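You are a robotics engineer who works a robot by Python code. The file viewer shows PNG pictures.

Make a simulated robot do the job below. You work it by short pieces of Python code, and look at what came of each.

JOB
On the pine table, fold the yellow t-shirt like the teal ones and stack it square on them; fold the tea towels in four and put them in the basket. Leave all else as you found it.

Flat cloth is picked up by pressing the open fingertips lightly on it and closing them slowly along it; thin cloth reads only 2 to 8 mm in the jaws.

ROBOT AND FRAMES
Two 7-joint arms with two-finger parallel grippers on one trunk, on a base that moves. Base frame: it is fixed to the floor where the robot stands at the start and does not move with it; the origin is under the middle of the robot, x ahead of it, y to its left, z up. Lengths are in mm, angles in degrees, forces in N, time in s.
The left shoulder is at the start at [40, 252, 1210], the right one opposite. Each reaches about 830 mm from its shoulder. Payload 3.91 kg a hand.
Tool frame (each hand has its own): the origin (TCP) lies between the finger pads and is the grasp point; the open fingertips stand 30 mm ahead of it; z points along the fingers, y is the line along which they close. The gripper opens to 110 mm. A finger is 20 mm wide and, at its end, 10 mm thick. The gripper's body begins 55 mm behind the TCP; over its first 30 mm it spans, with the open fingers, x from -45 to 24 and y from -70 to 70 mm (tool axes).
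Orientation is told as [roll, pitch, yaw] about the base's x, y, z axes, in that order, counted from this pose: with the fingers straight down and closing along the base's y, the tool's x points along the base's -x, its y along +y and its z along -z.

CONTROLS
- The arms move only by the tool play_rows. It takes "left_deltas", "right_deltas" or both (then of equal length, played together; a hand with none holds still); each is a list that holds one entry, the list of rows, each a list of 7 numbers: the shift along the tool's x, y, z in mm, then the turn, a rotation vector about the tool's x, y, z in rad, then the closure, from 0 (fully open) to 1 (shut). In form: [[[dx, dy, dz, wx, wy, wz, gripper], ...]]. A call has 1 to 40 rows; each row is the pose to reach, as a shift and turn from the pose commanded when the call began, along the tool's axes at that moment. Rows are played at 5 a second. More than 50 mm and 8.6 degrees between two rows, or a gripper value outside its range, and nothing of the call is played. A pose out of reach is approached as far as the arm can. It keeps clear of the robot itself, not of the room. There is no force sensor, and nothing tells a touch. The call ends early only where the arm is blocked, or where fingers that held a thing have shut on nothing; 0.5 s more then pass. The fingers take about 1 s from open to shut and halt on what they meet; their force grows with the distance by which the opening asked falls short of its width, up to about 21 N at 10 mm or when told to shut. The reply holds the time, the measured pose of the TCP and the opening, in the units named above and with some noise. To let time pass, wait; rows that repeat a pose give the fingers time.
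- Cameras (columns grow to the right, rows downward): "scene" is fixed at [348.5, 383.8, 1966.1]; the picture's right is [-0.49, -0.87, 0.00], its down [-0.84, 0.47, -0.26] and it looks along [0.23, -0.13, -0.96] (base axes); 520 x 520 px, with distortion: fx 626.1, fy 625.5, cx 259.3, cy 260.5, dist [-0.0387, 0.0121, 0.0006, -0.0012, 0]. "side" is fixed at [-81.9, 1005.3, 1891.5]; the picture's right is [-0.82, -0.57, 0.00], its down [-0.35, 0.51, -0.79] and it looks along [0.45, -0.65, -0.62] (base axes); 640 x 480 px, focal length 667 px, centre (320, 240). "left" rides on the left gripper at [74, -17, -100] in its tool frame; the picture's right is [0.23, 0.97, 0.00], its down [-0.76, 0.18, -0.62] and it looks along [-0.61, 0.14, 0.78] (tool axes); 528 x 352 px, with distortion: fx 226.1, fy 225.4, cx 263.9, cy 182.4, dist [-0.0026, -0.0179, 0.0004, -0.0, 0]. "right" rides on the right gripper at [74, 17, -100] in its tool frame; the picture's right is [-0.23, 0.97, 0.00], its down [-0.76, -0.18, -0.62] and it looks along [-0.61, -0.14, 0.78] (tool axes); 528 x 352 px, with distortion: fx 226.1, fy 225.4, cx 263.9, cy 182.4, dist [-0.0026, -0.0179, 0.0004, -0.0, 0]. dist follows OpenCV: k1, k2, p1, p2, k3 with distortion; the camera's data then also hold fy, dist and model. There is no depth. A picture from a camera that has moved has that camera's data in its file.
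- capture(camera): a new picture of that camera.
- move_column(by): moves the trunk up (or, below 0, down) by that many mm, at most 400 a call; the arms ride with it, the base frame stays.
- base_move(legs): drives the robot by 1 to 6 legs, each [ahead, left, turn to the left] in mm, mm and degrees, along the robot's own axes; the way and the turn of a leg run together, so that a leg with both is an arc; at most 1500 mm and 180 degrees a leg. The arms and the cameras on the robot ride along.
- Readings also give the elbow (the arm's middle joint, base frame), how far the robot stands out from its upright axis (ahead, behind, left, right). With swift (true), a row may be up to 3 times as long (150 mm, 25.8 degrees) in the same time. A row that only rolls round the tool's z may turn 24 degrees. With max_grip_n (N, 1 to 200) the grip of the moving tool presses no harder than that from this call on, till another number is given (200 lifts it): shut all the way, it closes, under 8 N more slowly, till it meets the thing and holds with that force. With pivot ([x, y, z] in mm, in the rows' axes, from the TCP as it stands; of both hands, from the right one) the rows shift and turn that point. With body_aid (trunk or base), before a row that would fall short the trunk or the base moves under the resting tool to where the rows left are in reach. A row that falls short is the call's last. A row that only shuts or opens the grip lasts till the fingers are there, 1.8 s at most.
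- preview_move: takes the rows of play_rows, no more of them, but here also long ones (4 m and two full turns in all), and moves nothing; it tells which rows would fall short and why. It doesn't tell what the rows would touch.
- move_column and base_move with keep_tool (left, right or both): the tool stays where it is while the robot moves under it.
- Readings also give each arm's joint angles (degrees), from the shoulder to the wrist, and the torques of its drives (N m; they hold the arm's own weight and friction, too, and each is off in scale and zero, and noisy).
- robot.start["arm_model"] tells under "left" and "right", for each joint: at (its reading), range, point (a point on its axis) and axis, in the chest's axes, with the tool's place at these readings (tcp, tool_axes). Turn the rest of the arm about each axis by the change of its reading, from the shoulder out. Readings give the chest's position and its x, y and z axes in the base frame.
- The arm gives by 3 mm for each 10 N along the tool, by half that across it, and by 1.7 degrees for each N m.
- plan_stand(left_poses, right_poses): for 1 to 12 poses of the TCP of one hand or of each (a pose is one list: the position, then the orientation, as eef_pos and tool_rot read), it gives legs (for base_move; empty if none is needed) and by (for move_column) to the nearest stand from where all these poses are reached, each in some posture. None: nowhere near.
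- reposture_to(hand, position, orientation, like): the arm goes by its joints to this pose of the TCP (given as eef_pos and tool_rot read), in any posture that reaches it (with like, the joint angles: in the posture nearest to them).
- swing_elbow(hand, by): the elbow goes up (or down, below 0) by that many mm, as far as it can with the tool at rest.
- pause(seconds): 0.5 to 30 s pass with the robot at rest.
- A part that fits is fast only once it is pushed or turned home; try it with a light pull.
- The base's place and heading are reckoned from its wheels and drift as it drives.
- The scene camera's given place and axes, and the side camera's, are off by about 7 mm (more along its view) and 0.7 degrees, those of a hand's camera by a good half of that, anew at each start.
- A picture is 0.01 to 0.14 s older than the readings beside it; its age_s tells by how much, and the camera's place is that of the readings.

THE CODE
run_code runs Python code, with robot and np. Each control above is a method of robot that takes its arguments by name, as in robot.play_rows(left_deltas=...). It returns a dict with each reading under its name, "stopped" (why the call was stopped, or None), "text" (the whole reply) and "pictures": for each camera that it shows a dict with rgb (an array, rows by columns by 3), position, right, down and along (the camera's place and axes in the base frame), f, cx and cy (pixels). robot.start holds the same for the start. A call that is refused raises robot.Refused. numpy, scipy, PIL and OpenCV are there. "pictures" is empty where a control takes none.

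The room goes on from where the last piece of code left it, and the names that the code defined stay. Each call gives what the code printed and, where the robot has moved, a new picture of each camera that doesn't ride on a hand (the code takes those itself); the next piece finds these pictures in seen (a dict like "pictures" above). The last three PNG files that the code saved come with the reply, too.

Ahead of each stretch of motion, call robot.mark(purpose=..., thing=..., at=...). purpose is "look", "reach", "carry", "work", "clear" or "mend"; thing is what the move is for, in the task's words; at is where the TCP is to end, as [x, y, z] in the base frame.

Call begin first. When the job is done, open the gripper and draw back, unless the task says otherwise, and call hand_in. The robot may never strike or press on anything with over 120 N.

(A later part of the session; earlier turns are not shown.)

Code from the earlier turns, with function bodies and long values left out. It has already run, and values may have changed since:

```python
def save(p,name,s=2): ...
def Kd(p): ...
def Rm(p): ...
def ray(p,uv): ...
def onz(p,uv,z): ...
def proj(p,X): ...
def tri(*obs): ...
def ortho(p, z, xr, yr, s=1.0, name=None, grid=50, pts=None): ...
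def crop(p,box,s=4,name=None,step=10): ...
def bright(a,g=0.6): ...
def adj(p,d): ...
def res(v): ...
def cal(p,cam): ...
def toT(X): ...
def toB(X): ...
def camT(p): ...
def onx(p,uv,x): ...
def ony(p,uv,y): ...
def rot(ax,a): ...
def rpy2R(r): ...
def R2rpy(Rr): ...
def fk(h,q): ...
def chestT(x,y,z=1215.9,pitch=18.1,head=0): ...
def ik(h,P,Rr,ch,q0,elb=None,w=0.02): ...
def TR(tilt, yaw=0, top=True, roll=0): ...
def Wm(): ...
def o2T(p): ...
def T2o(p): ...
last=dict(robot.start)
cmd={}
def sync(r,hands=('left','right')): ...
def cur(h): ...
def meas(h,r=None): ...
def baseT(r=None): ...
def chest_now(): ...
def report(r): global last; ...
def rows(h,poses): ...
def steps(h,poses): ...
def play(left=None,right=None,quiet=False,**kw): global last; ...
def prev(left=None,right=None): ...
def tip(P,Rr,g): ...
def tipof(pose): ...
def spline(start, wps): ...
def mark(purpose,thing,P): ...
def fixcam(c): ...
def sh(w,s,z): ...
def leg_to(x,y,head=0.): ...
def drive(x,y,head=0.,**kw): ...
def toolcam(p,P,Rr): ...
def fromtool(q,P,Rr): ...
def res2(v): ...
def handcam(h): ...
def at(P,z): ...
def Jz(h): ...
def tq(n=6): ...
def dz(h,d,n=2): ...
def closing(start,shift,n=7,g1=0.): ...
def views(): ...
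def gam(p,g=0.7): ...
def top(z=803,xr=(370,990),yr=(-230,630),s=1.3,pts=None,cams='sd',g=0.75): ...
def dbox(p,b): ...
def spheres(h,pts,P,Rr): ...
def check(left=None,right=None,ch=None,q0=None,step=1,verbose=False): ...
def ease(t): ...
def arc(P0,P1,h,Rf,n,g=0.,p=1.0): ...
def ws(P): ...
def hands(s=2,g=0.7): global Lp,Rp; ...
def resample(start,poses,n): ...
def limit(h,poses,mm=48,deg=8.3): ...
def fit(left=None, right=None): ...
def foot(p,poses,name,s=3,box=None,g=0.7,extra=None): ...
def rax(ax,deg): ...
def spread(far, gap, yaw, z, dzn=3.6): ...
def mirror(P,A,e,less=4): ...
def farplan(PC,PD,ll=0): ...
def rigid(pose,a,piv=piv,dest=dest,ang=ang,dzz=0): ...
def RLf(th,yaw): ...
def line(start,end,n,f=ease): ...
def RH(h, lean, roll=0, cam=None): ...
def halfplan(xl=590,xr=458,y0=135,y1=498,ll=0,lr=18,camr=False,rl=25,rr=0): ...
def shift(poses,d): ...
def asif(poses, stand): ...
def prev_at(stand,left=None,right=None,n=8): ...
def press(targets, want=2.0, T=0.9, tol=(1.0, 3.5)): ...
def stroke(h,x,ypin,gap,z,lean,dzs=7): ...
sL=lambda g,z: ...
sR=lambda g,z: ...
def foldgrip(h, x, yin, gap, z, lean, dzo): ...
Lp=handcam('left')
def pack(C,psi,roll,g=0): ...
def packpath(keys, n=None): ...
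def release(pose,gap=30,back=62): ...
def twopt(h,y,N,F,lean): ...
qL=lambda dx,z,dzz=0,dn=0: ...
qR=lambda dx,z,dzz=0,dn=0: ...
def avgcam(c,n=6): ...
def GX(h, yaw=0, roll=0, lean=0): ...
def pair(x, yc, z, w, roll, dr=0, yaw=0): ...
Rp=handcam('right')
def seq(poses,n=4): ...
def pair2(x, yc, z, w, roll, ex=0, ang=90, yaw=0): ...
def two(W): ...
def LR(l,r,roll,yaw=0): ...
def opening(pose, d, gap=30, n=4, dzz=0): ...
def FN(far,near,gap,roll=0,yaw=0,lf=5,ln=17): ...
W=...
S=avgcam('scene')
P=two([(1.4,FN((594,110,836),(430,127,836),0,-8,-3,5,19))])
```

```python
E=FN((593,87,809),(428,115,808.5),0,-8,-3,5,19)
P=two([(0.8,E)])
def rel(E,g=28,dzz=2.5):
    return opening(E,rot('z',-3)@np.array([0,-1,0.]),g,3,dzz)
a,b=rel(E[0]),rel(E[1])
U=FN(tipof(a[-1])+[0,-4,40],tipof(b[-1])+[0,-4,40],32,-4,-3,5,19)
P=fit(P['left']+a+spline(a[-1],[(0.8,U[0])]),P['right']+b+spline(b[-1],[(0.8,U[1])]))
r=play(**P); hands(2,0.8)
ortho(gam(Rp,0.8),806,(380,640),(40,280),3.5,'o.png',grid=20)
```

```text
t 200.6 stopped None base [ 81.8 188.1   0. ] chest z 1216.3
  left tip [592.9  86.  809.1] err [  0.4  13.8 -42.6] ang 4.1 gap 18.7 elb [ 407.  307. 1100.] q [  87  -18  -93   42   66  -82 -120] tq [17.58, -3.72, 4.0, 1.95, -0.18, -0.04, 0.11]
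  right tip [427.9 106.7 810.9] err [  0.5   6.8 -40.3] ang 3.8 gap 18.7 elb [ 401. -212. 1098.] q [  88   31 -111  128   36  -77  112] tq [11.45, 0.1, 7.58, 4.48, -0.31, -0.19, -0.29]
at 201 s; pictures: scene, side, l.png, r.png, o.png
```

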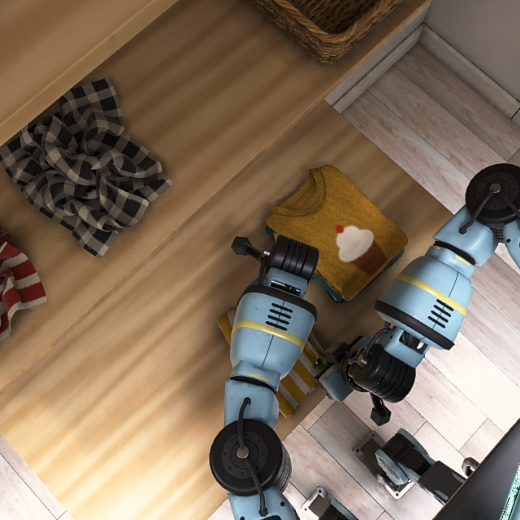

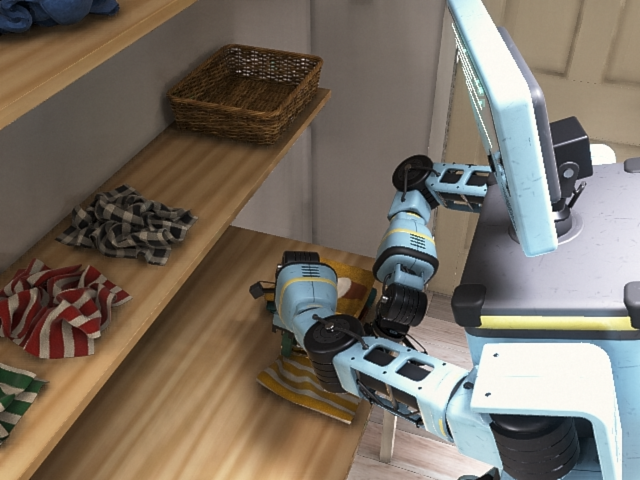

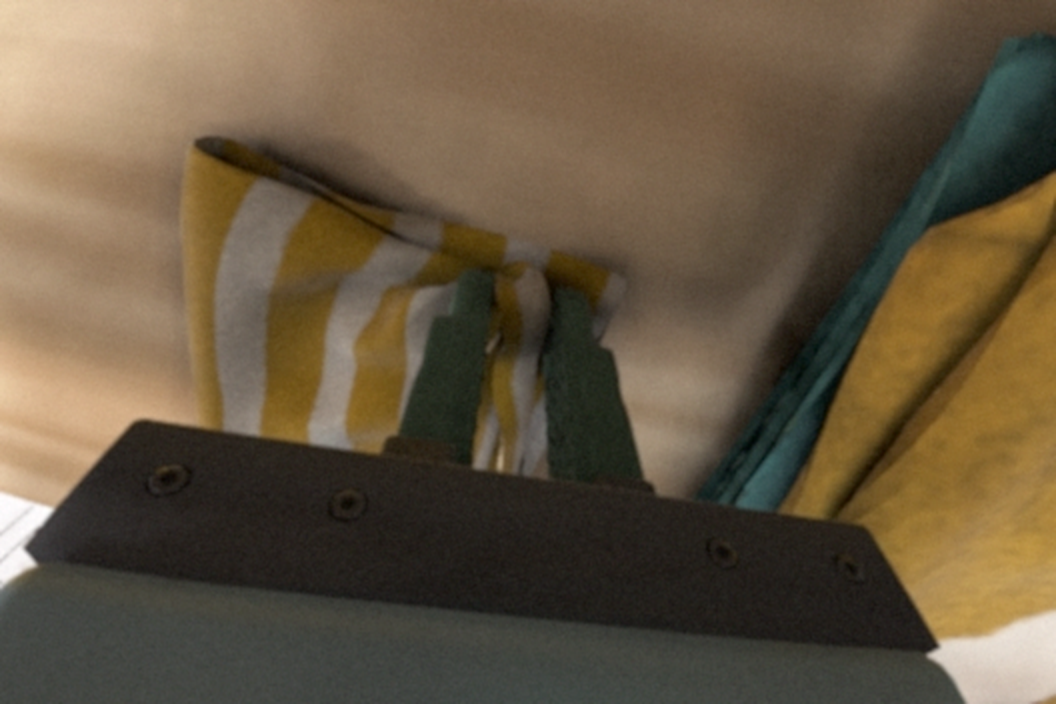

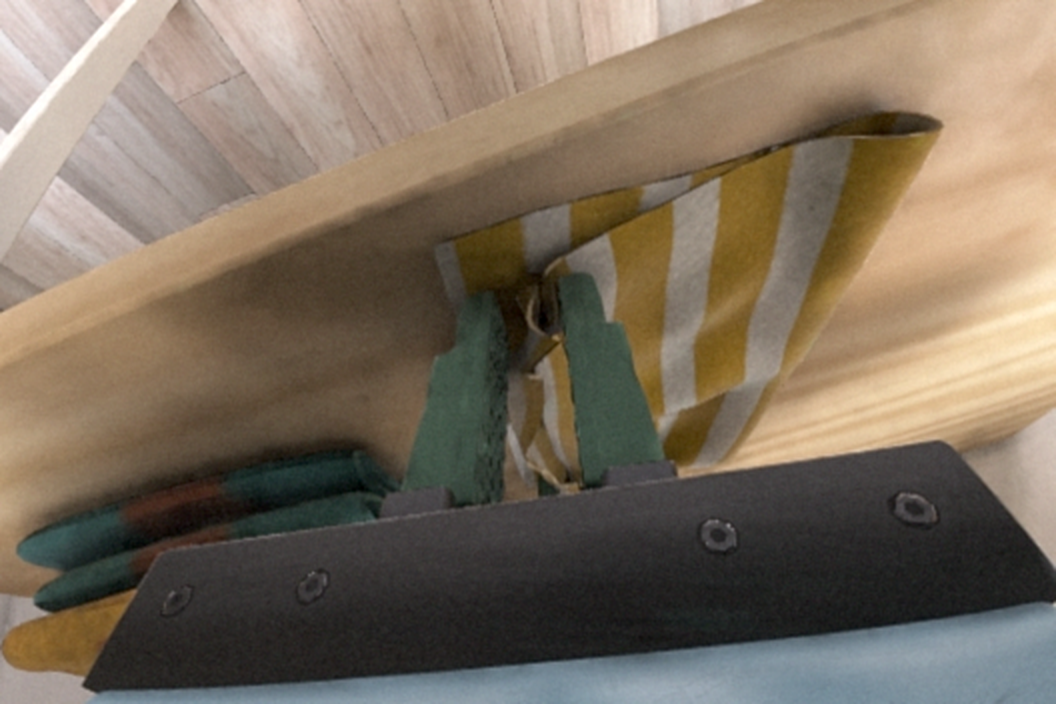

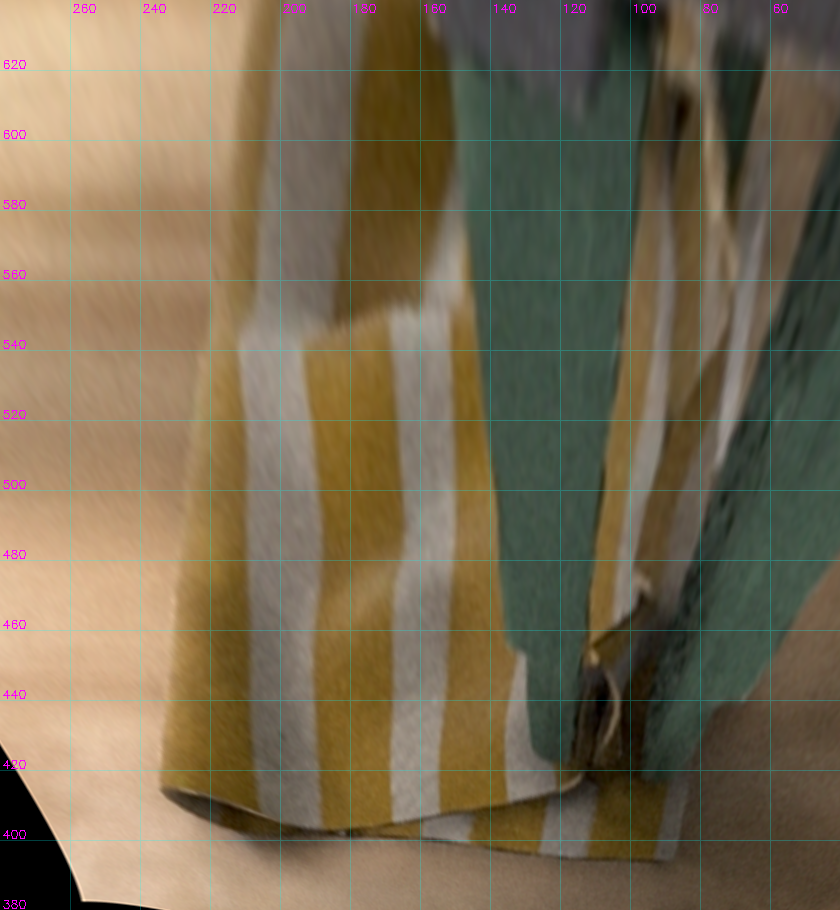

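```python
print(last['text'])
crop(gam(Lp,0.7),(200,105,340,245),6,'l.png'); crop(gam(Rp,0.7),(200,105,340,255),6,'r.png')
```

```text
time_s: 200.6
left_eef_pos: [543.1, 235.5, 838.7]
left_tool_rot: [-8.1, 5.0, -167.9]
left_finger_gap: 18.7
left_joint angles: [87.2, -18.5, -93.3, 41.5, 65.5, -82.1, -119.6]
left_joint torques: [17.58, -3.72, 4.0, 1.95, -0.18, -0.04, 0.11]
left_elbow: [306.0, 402.0, 1100.1]
left hand out of reach, approached as far as the arm can: row 6 (row 6: the arm would meet the robot's body; short by 8.0 mm and 0.0 degrees)
right_eef_pos: [371.7, 209.3, 839.0]
right_tool_rot: [8.2, -18.8, 10.4]
right_finger_gap: 18.7
right_joint angles: [88.1, 31.3, -110.7, 127.9, 35.8, -76.7, 112.4]
right_joint torques: [11.45, 0.1, 7.58, 4.48, -0.31, -0.19, -0.29]
right_elbow: [441.0, -98.9, 1098.0]
left joints allow a turn about the tool's z of: [50.0, -100.0]
right joints allow a turn about the tool's z of: [140.0, -320.0]
trunk travel left (down, up): [-466.0, 49.0]
robot x, y, heading: [25.1, 199.5, 15.8]
stands out: [600.0, 280.0, 320.0, 470.0]
chest position: [45.7, 205.2, 1216.3]
chest axes: [[0.9145, 0.2608, -0.3093], [-0.2743, 0.9617, 0.0], [0.2974, 0.0848, 0.951]]
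at 201 s; pictures: l.png, r.png
```

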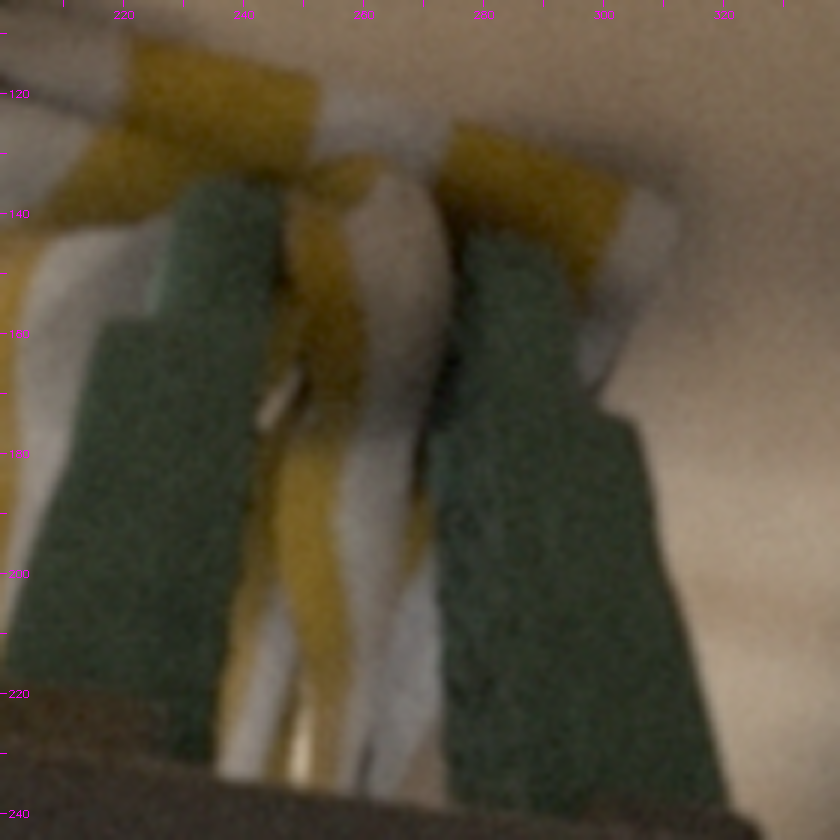

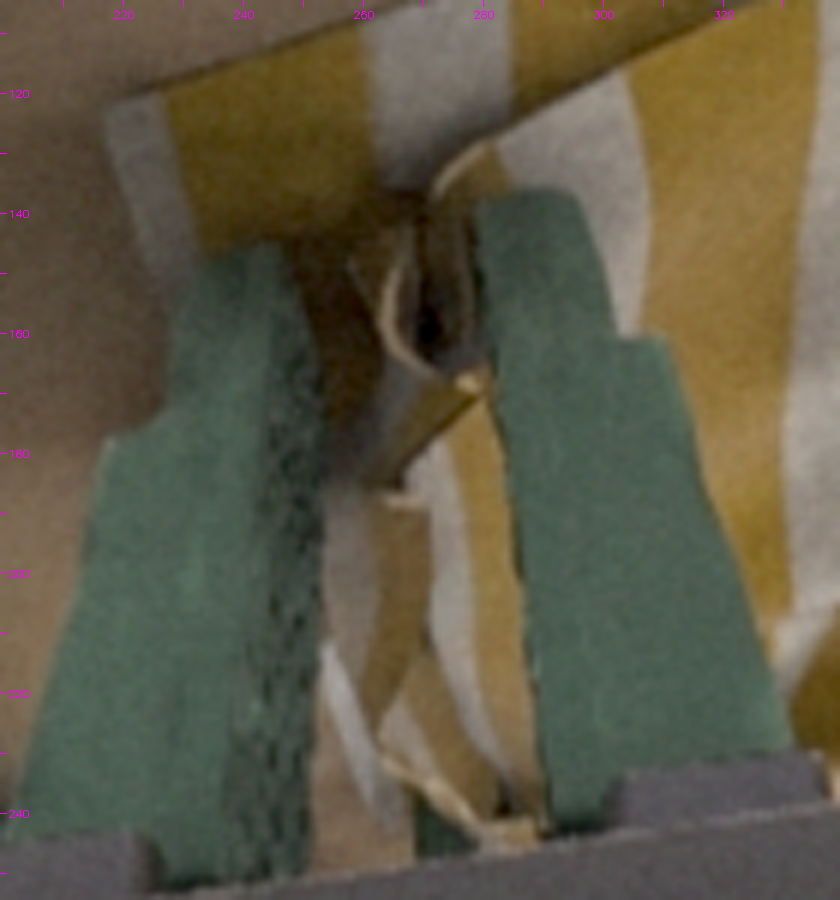

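```python
def play(left=None,right=None,quiet=False,**kw):
    P={h:p for h,p in(('left',left),('right',right)) if p is not None}
    n=max(len(p) for p in P.values())
    for h in P:
        P[h]=list(P[h])+[P[h][-1]]*(n-len(P[h]))
        s=steps(h,P[h]); assert kw.get('swift') or (s[0]<49.5 and s[1]<8.5),(h,s)
    global last
    for i in range(0,n,40):
        r=robot.play_rows(**{h+'_deltas':rows(h,P[h][i:i+40]) for h in P},**kw)
        for h in P:
            a,b,g=P[h][i:i+40][-1]; cmd[h]=(T2o(a),Wm().T@b,g)
        last=r
        if r['stopped'] or 'out of reach' in r['text']:
            report(r); print('SHORT',[l for l in r['text'].split('\n') if 'reach' in l or 'stop' in l]); sync(r,P.keys()); return r
    if not quiet: report(r)
    return r
sync(last)
for h in ('left','right'): cmd[h]=(cmd[h][0],cmd[h][1],18.7)
A=FN((592.5,76,812),(427.5,96,812),40,0,-3,5,19); U=FN((592,74,848),(428,94,848),40,2,-3,5,19)
P=two([(0.6,A),(0.8,U)]); prev(**P)
```

```text
left rows 7 max step [12.3  3.7]
right rows 7 max step [12.3  3.5]
every row is in reach
at 201 s; pictures: scene, side
```

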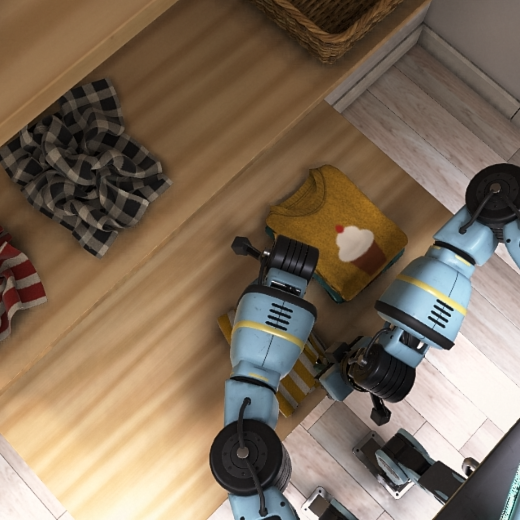

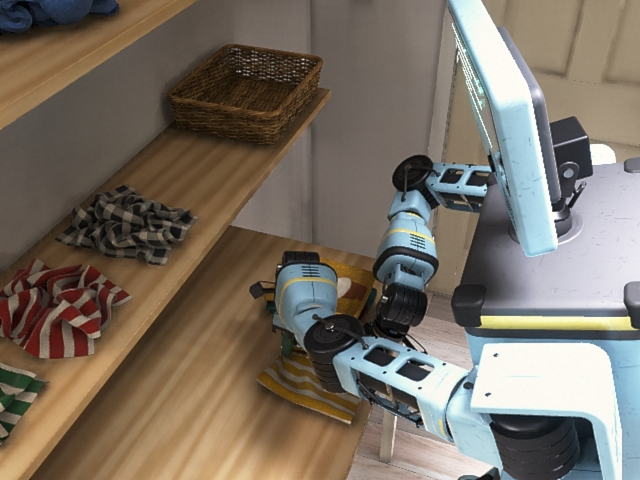

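```python
mark('clear','tea towel (yellow stripes)',[510,84,878])
r=play(**P); hands(2,0.75)
```

```text
t 202.4 stopped None base [ 81.8 188.1   0. ] chest z 1216.3
  left tip [591.9  74.6 848.1] err [0.  0.7 0.1] ang 0.2 gap 39.8 elb [ 426.  352. 1106.] q [  89  -10  -87   56   68  -81 -116] tq [18.31, -4.04, 5.64, 2.17, -0.04, 0.05, 0.08]
  right tip [427.7  93.6 847.5] err [-0.5 -0.6 -0.5] ang 0.5 gap 39.8 elb [ 419. -191. 1123.] q [  93   27 -109  130   46  -88  112] tq [11.82, -0.11, 7.67, 3.51, -0.29, -0.31, -0.27]
at 202 s; pictures: scene, side, l.png, r.png
```

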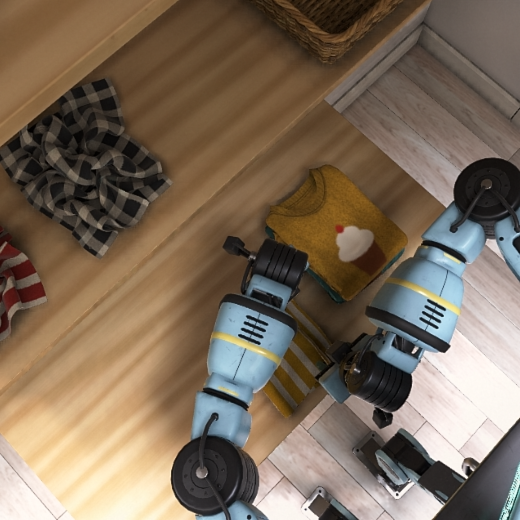

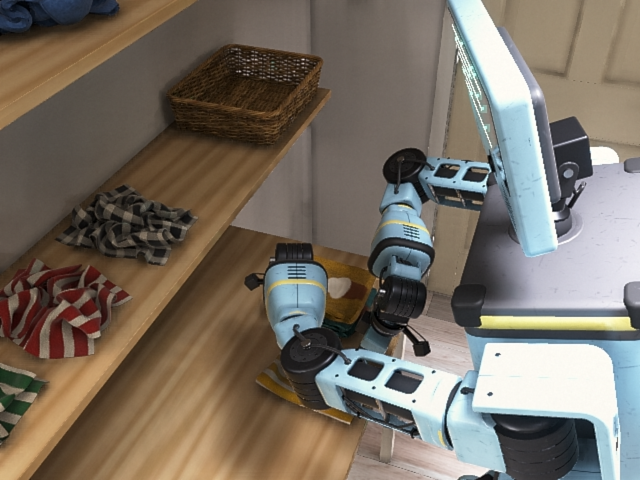

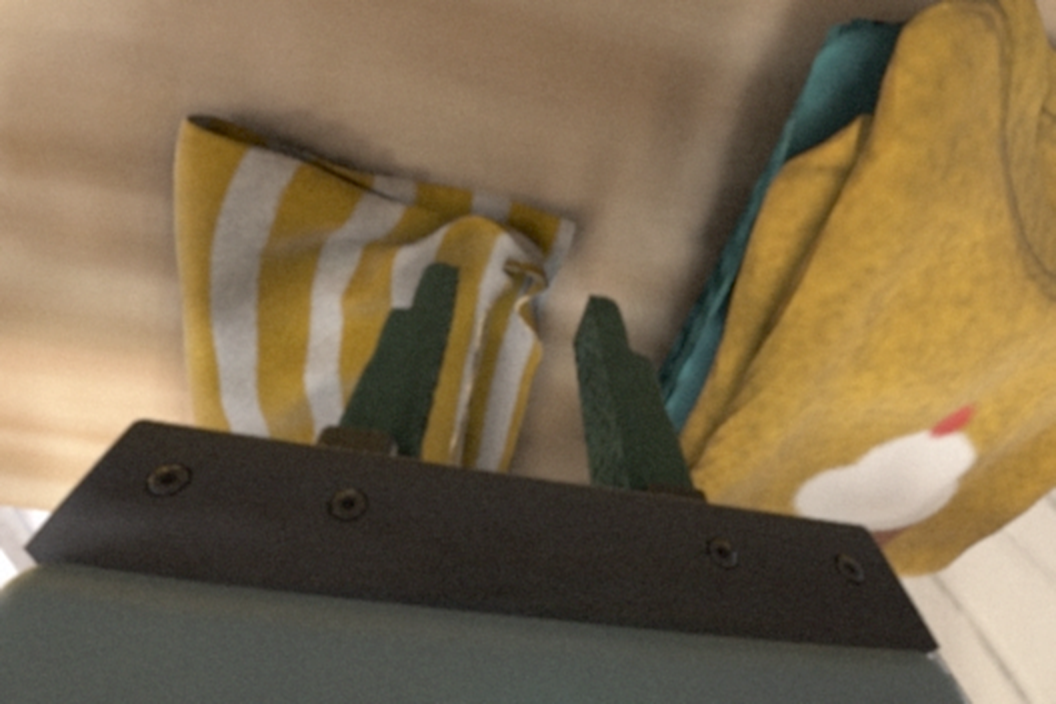

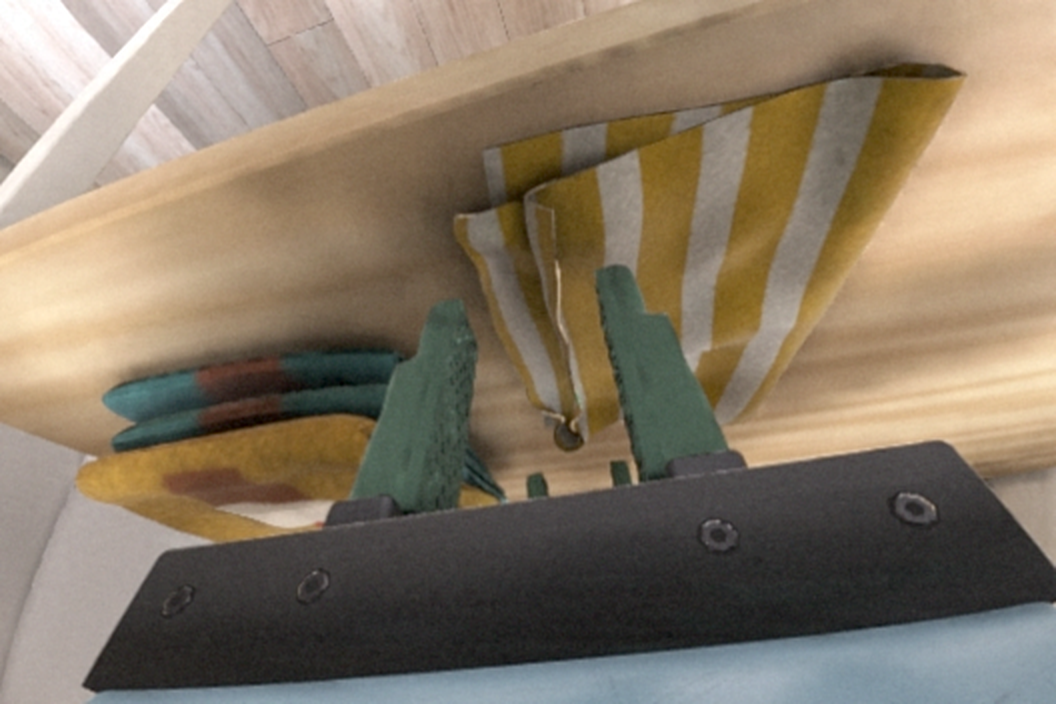

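```python
crop(gam(Lp,0.65),(180,80,310,245),6,'l.png'); crop(gam(Rp,0.65),(210,60,340,240),6,'r.png')
S=avgcam('scene'); crop(gam(S,0.6),(250,280,360,420),7,'s.png')
```

```text
at 202 s; pictures: l.png, r.png, s.png
```

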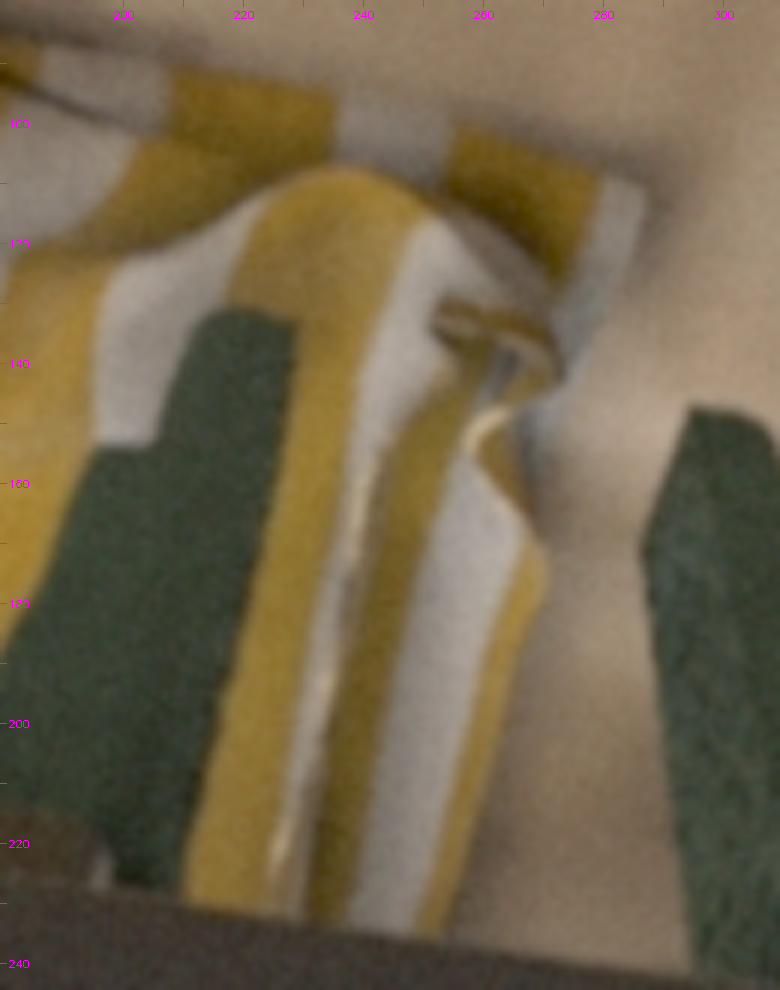

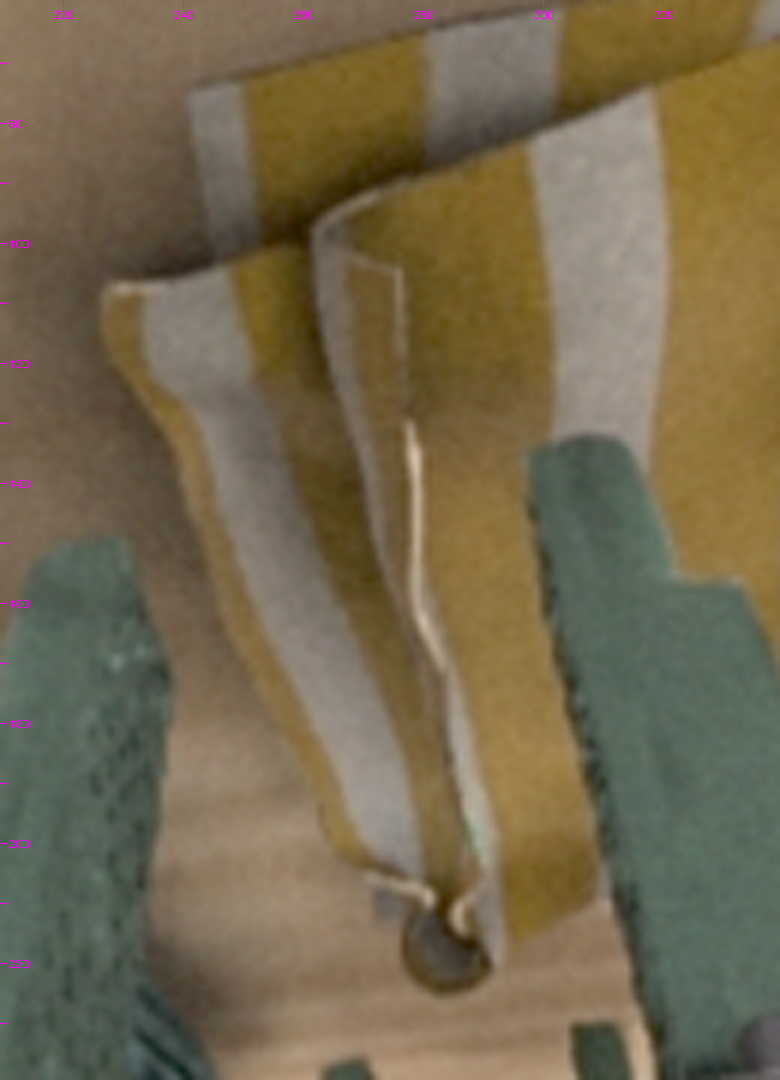

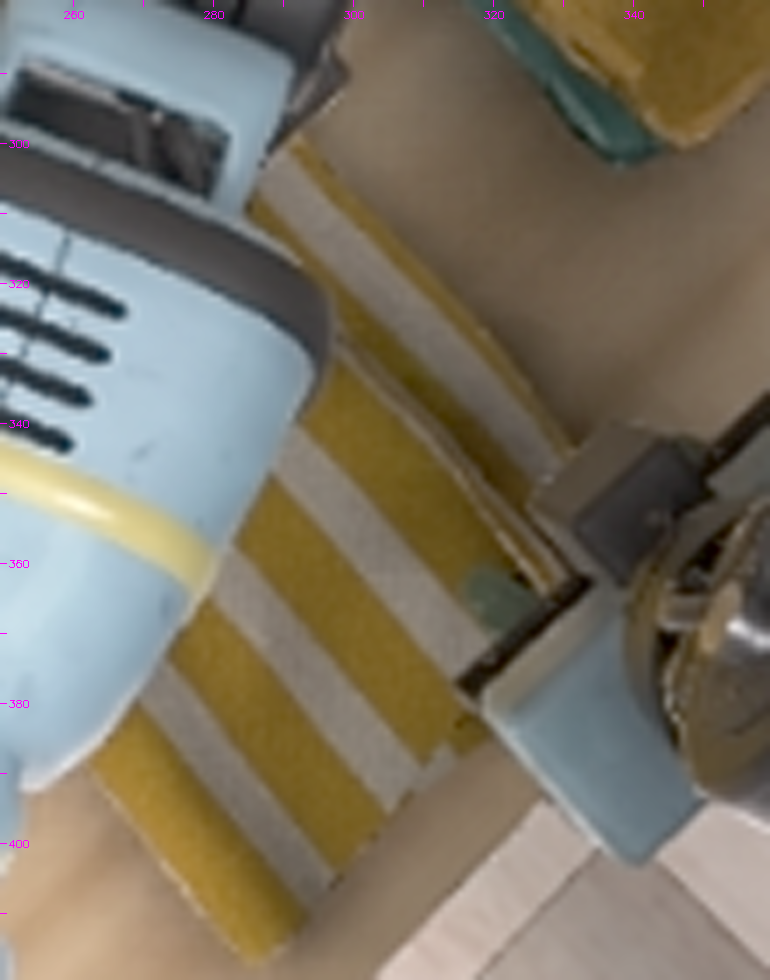

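```python
print('cone',tri((Lp,(262,135)),(Rp,(284,224))), tri((Lp,(252,133)),(Rp,(287,215))), tri((Lp,(258,152)),(Rp,(272,205))))
print('near top',tri((Rp,(276,104)),(S,(334,367))))
for z in (815,820,825,830): print(z,onz(Rp,(276,104),z).round(),onz(Rp,(262,97),z-10).round(),onz(Rp,(279,160),z).round(),onz(S,(317,346),z).round(),onz(Lp,(238,180),z).round(),onz(Lp,(235,108),z).round())
print('inner corner',onz(Rp,(227,108),808).round(),'low corner',onz(Rp,(241,74),802).round(),'far low',onz(Lp,(287,110),807).round())
print('fold',onz(Rp,(481,37),806).round(),onz(Lp,(93,59),808).round())
```

```text
cone (array([596.8,  73.9, 828.8]), [0.8, 0.8]) (array([593. ,  80.1, 818.3]), [0.4, 0.4]) (array([572.7,  68.6, 809.9]), [3.2, 3.2])
near top (array([411.3, 100.6, 822.6]), [5.2, 5.2])
815 [416. 105. 815.] [416.  96. 805.] [477.  94. 815.] [460.  88. 815.] [546.  86. 815.] [609.  95. 815.]
820 [412. 106. 820.] [412.  97. 810.] [471.  95. 820.] [460.  89. 820.] [549.  86. 820.] [610.  94. 820.]
825 [408. 106. 825.] [408.  98. 815.] [464.  96. 825.] [460.  90. 825.] [553.  86. 825.] [612.  94. 825.]
830 [404. 107. 830.] [405.  98. 820.] [458.  97. 830.] [460.  91. 830.] [556.  86. 830.] [613.  94. 830.]
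inner corner [415.  70. 808.] low corner [397.  87. 802.] far low [611.  55. 807.]
fold [411. 231. 806.] [626. 192. 808.]
at 202 s; pictures: none, as the robot has not moved
```

```python
ortho(gam(Rp,0.8),806,(380,650),(30,280),3.5,'r.png',grid=20)
ortho(gam(Lp,0.75),806,(380,650),(30,280),3.5,'l.png',grid=20)
ortho(gam(S,0.75),806,(380,650),(30,280),3.5,'s.png',grid=20)
```

```text
at 202 s; pictures: r.png, l.png, s.png
```

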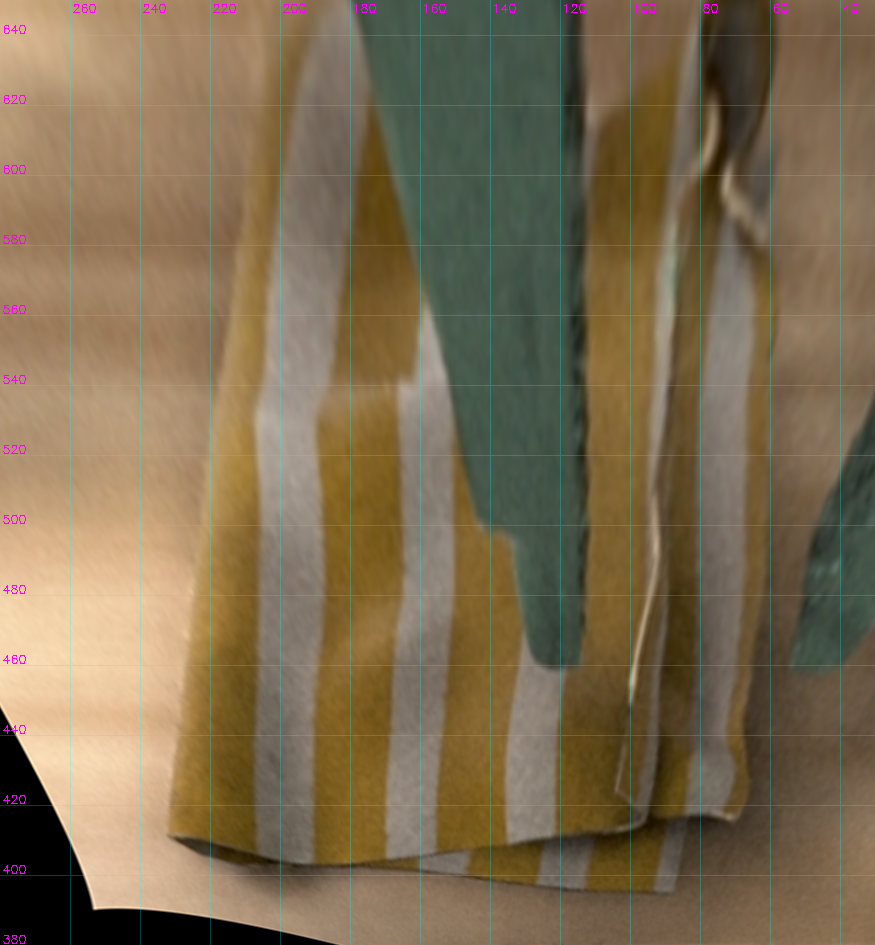

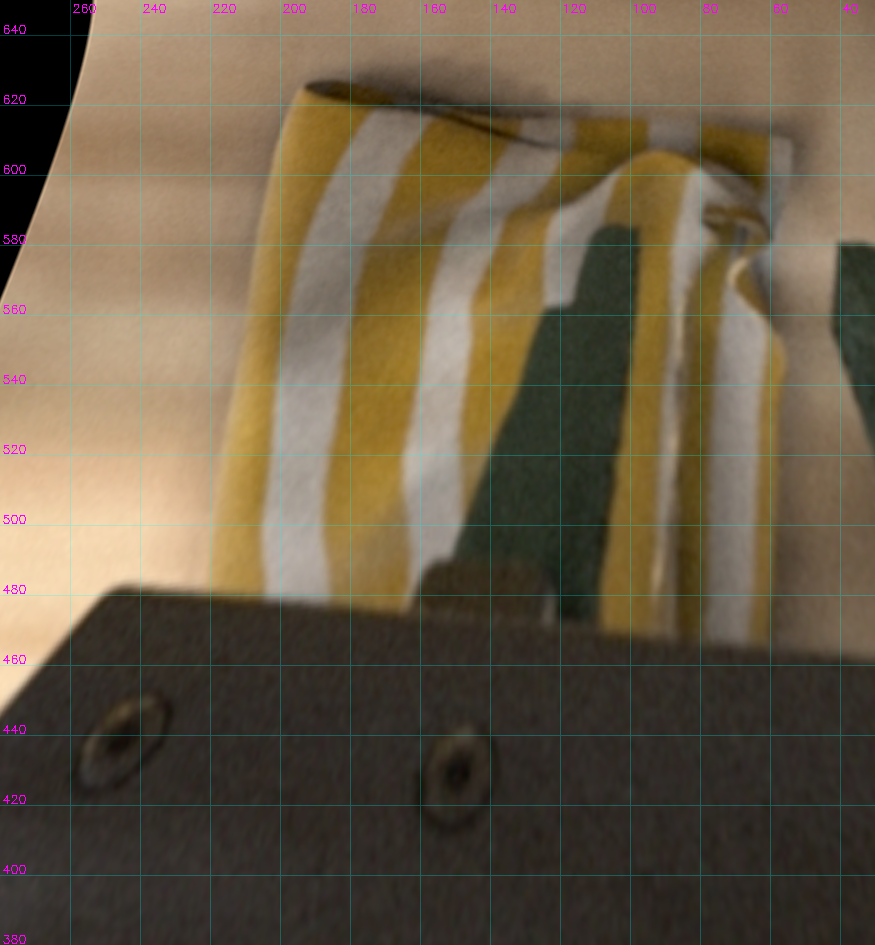

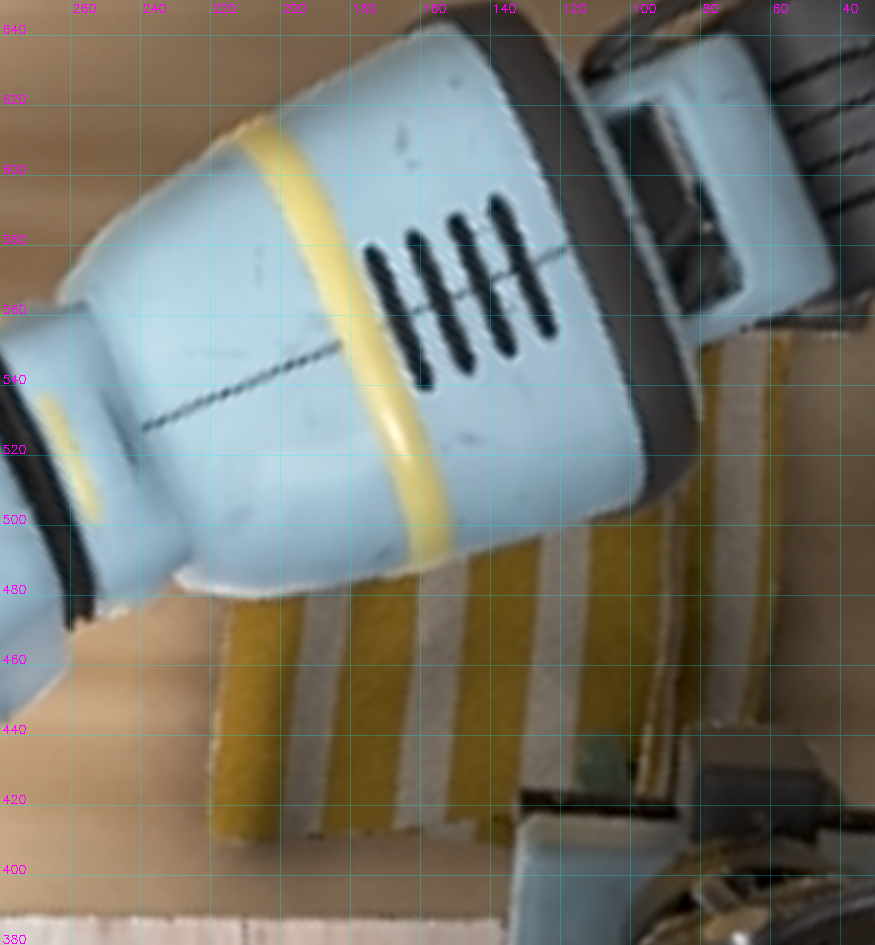

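```python
Rg=FN((0,0,0),(441,205,799.3),46,4.7,-6,5,14)[1]; Rh=tip(tipof(Rg)+[0,0,28],Rg[1],46)
pr=spline(cur('right'),[(1.0,Rh),(0.6,Rg)])
def Lq(p,g,roll): return FN(p,(0,0,0),g,roll,-6,5,14)[0]
pl=spline(cur('left'),[(1.0,Lq((590,108,838),4,6)),(0.6,Lq((590,106,813),0,8))])
ps=spline(pl[-1],[(1.0,Lq((586,62,811),0,10)),(0.6,Lq((586,52,845),8,10))])
P=fit(pl+ps,pr); o=check(**P); prev(**P)
```

```text
left ikerr 0.0 {'shelf': (86, 'wrist', 0), 'upper': (453, 'fore', 0), 'wall': (291, 'cam', 8), 'table': (77, 'body', 12), 'basket': (225, 'wrist', 0)} qmin [  84.   -9.  -87.   57.   67.  -80. -120.] qmax [  89.   -1.  -85.   67.   68.  -71. -116.]
right ikerr 0.0 {'shelf': (202, 'fore', 3), 'upper': (460, 'fore', 0), 'wall': (483, 'fore', 3), 'table': (71, 'body', 7), 'basket': (208, 'fore', 2)} qmin [  87.    6. -108.  104.   48.  -91.  110.] qmax [  93.   25. -103.  128.   56.  -88.  112.]
arm-arm (-8, 'fore', 'wrist', 12)
left rows 16 max step [16.8  1.3]
right rows 16 max step [34.   1.9]
every row is in reach
at 202 s; pictures: scene, side
```

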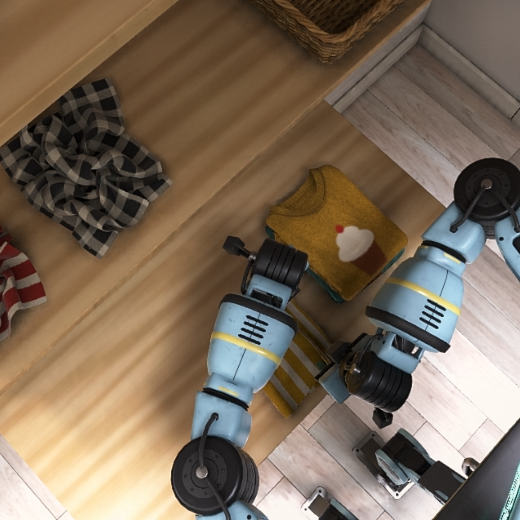

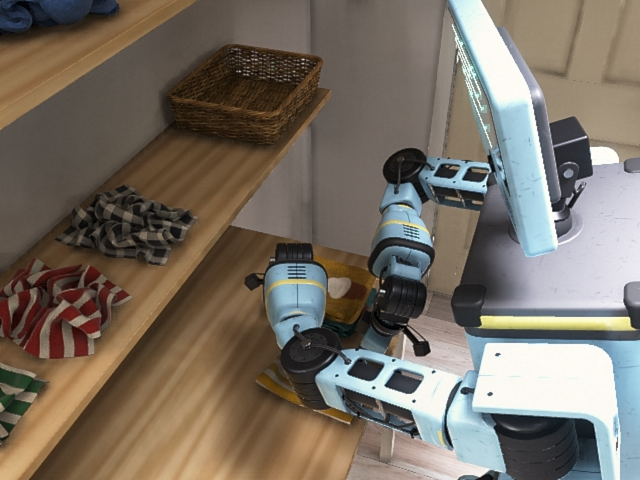

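```python
Rg=FN((0,0,0),(442,205,800.0),46,4.7,-6,5,21)[1]; Rh=tip(tipof(Rg)+[0,0,28],Rg[1],46)
pr=spline(cur('right'),[(1.0,Rh),(0.6,Rg)])
def Lq(p,g,roll): return FN(p,(0,0,0),g,roll,-6,-3,14)[0]
pl=spline(cur('left'),[(1.0,Lq((590,108,838),4,6)),(0.6,Lq((590,106,813),0,8))])
ps=spline(pl[-1],[(1.0,Lq((586,62,811),0,10)),(0.6,Lq((586,54,845),8,10))])
P=fit(pl+ps,pr); o=check(**P); prev(**P)
```

```text
left ikerr 0.0 {'shelf': (64, 'wrist', 15), 'upper': (452, 'fore', 1), 'wall': (272, 'cam', 7), 'table': (79, 'body', 12), 'basket': (218, 'wrist', 15)} qmin [  84.  -13.  -87.   44.   68.  -82. -131.] qmax [  89.   -5.  -82.   57.   75.  -76. -117.]
right ikerr 0.0 {'shelf': (202, 'fore', 2), 'upper': (461, 'fore', 0), 'wall': (484, 'fore', 3), 'table': (69, 'body', 15), 'basket': (209, 'fore', 2)} qmin [  87.    5. -108.  106.   47.  -94.  112.] qmax [  93.   25. -106.  128.   50.  -89.  115.]
arm-arm (12, 'fore', 'wrist', 12)
left rows 16 max step [16.6  2.6]
right rows 16 max step [34.   1.3]
every row is in reach
at 202 s; pictures: scene, side
```

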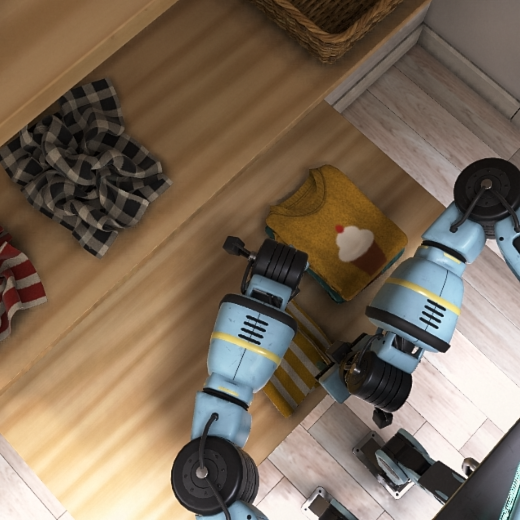

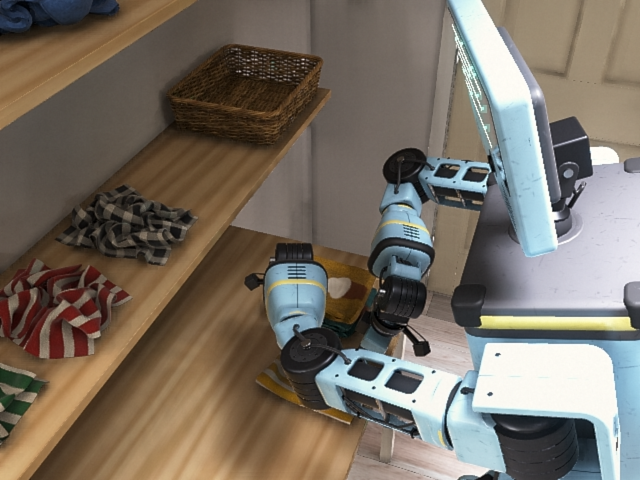

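```python
mark('work','tea towel (yellow stripes)',[586,60,841])
r=play(**P); hands(2,0.75)
```

```text
t 206.0 stopped None base [ 81.8 188.1   0. ] chest z 1216.6
  left tip [585.2  53.7 845.6] err [-0.8 -0.2  0.6] ang 0.2 gap 8.2 elb [ 419.  337. 1099.] q [  86  -13  -81   46   74  -79 -129] tq [18.38, -4.2, 4.72, 2.8, 0.16, 0.09, 0.05]
  right tip [442.2 204.7 803.3] err [ 0.1 -0.5  3.3] ang 0.6 gap 45.6 elb [ 432.  -63. 1083.] q [  87    5 -108  107   46  -91  115] tq [9.92, -1.9, 6.29, 3.12, 0.17, 0.39, -0.35]
at 206 s; pictures: scene, side, l.png, r.png
```

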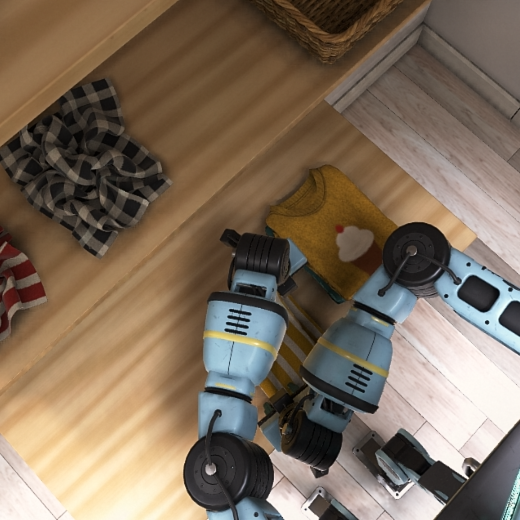

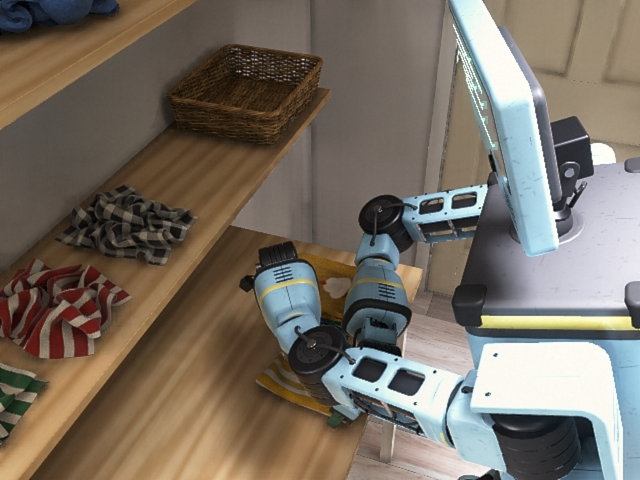

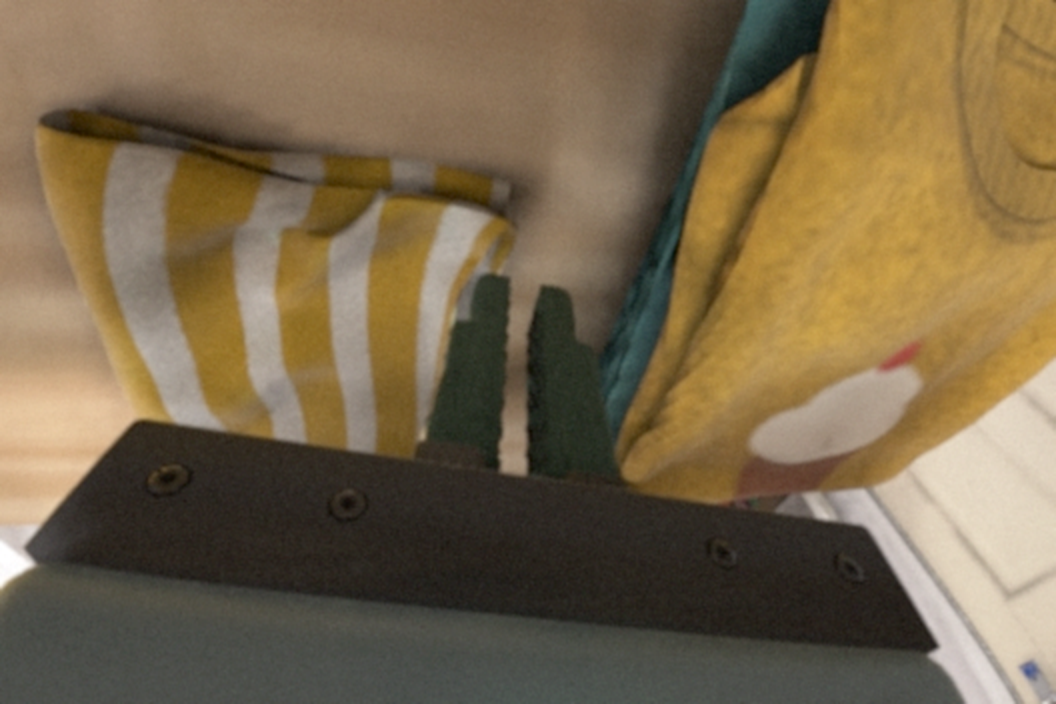

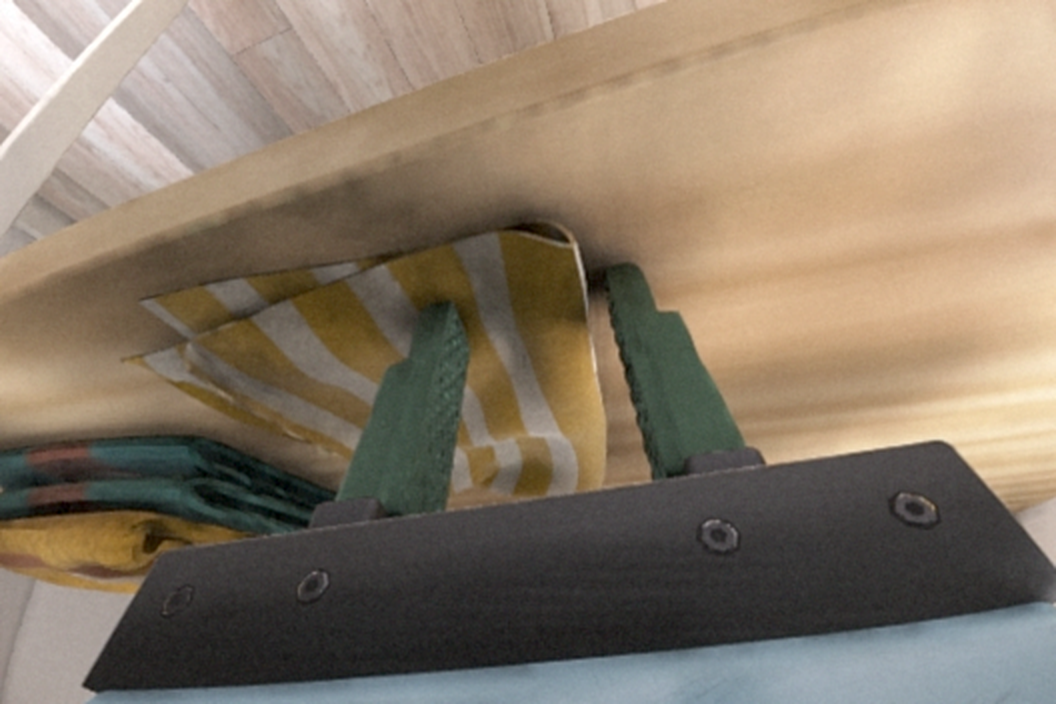

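```python
print(onz(Lp,(18,64),812).round(),onz(Lp,(30,110),812).round(),onz(Lp,(65,205),812).round())
Lh=FN((594,184,830),(0,0,0),46,4.7,-9,3,14)[0]
pl=spline(cur('left'),[(1.2,Lh)])
mark('reach','tea towel (yellow stripes)',[594,184,832])
P=fit(pl); o=check(P['left'],[cur('right')]*len(P['left'])); r=play(**P); hands(2,0.75)
ortho(gam(Lp,0.75),810,(500,660),(110,270),5,'o.png',grid=10)
```

```text
[623. 193. 812.] [595. 199. 812.] [504. 216. 812.]
left ikerr 0.0 {'shelf': (66, 'wrist', 0), 'upper': (454, 'fore', 0), 'wall': (276, 'cam', 0), 'table': (102, 'body', 5), 'basket': (226, 'wrist', 0)} qmin [  85.  -11.  -85.   49.   68.  -80. -128.] qmax [  86.   10.  -81.   75.   73.  -80. -124.]
right ikerr 0.0 {'shelf': (213, 'fore', 5), 'upper': (491, 'fore', 0), 'wall': (492, 'fore', 5), 'table': (69, 'body', 5), 'basket': (231, 'fore', 0)} qmin [  87.    5. -108.  106.   46.  -91.  115.] qmax [  87.    5. -108.  106.   46.  -91.  115.]
arm-arm (27, 'fore', 'wrist', 0)
t 207.6 stopped None base [ 81.8 188.1   0. ] chest z 1216.1
  left tip [593.6 183.9 830.7] err [-0.4  0.   0.6] ang 0.3 gap 46.2 elb [ 430.  468. 1085.] q [  86   10  -85   75   68  -80 -124] tq [18.1, -1.78, 6.45, 2.38, -0.09, 0.13, 0.14]
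  right tip [442.2 204.7 803.3] err [ 0.1 -0.5  3.3] ang 0.6 gap 45.6 elb [ 432.  -63. 1082.] q [  87    5 -108  107   46  -91  115] tq [9.8, -2.1, 6.31, 2.82, 0.15, 0.38, -0.37]
at 208 s; pictures: scene, side, l.png, r.png, o.png
```

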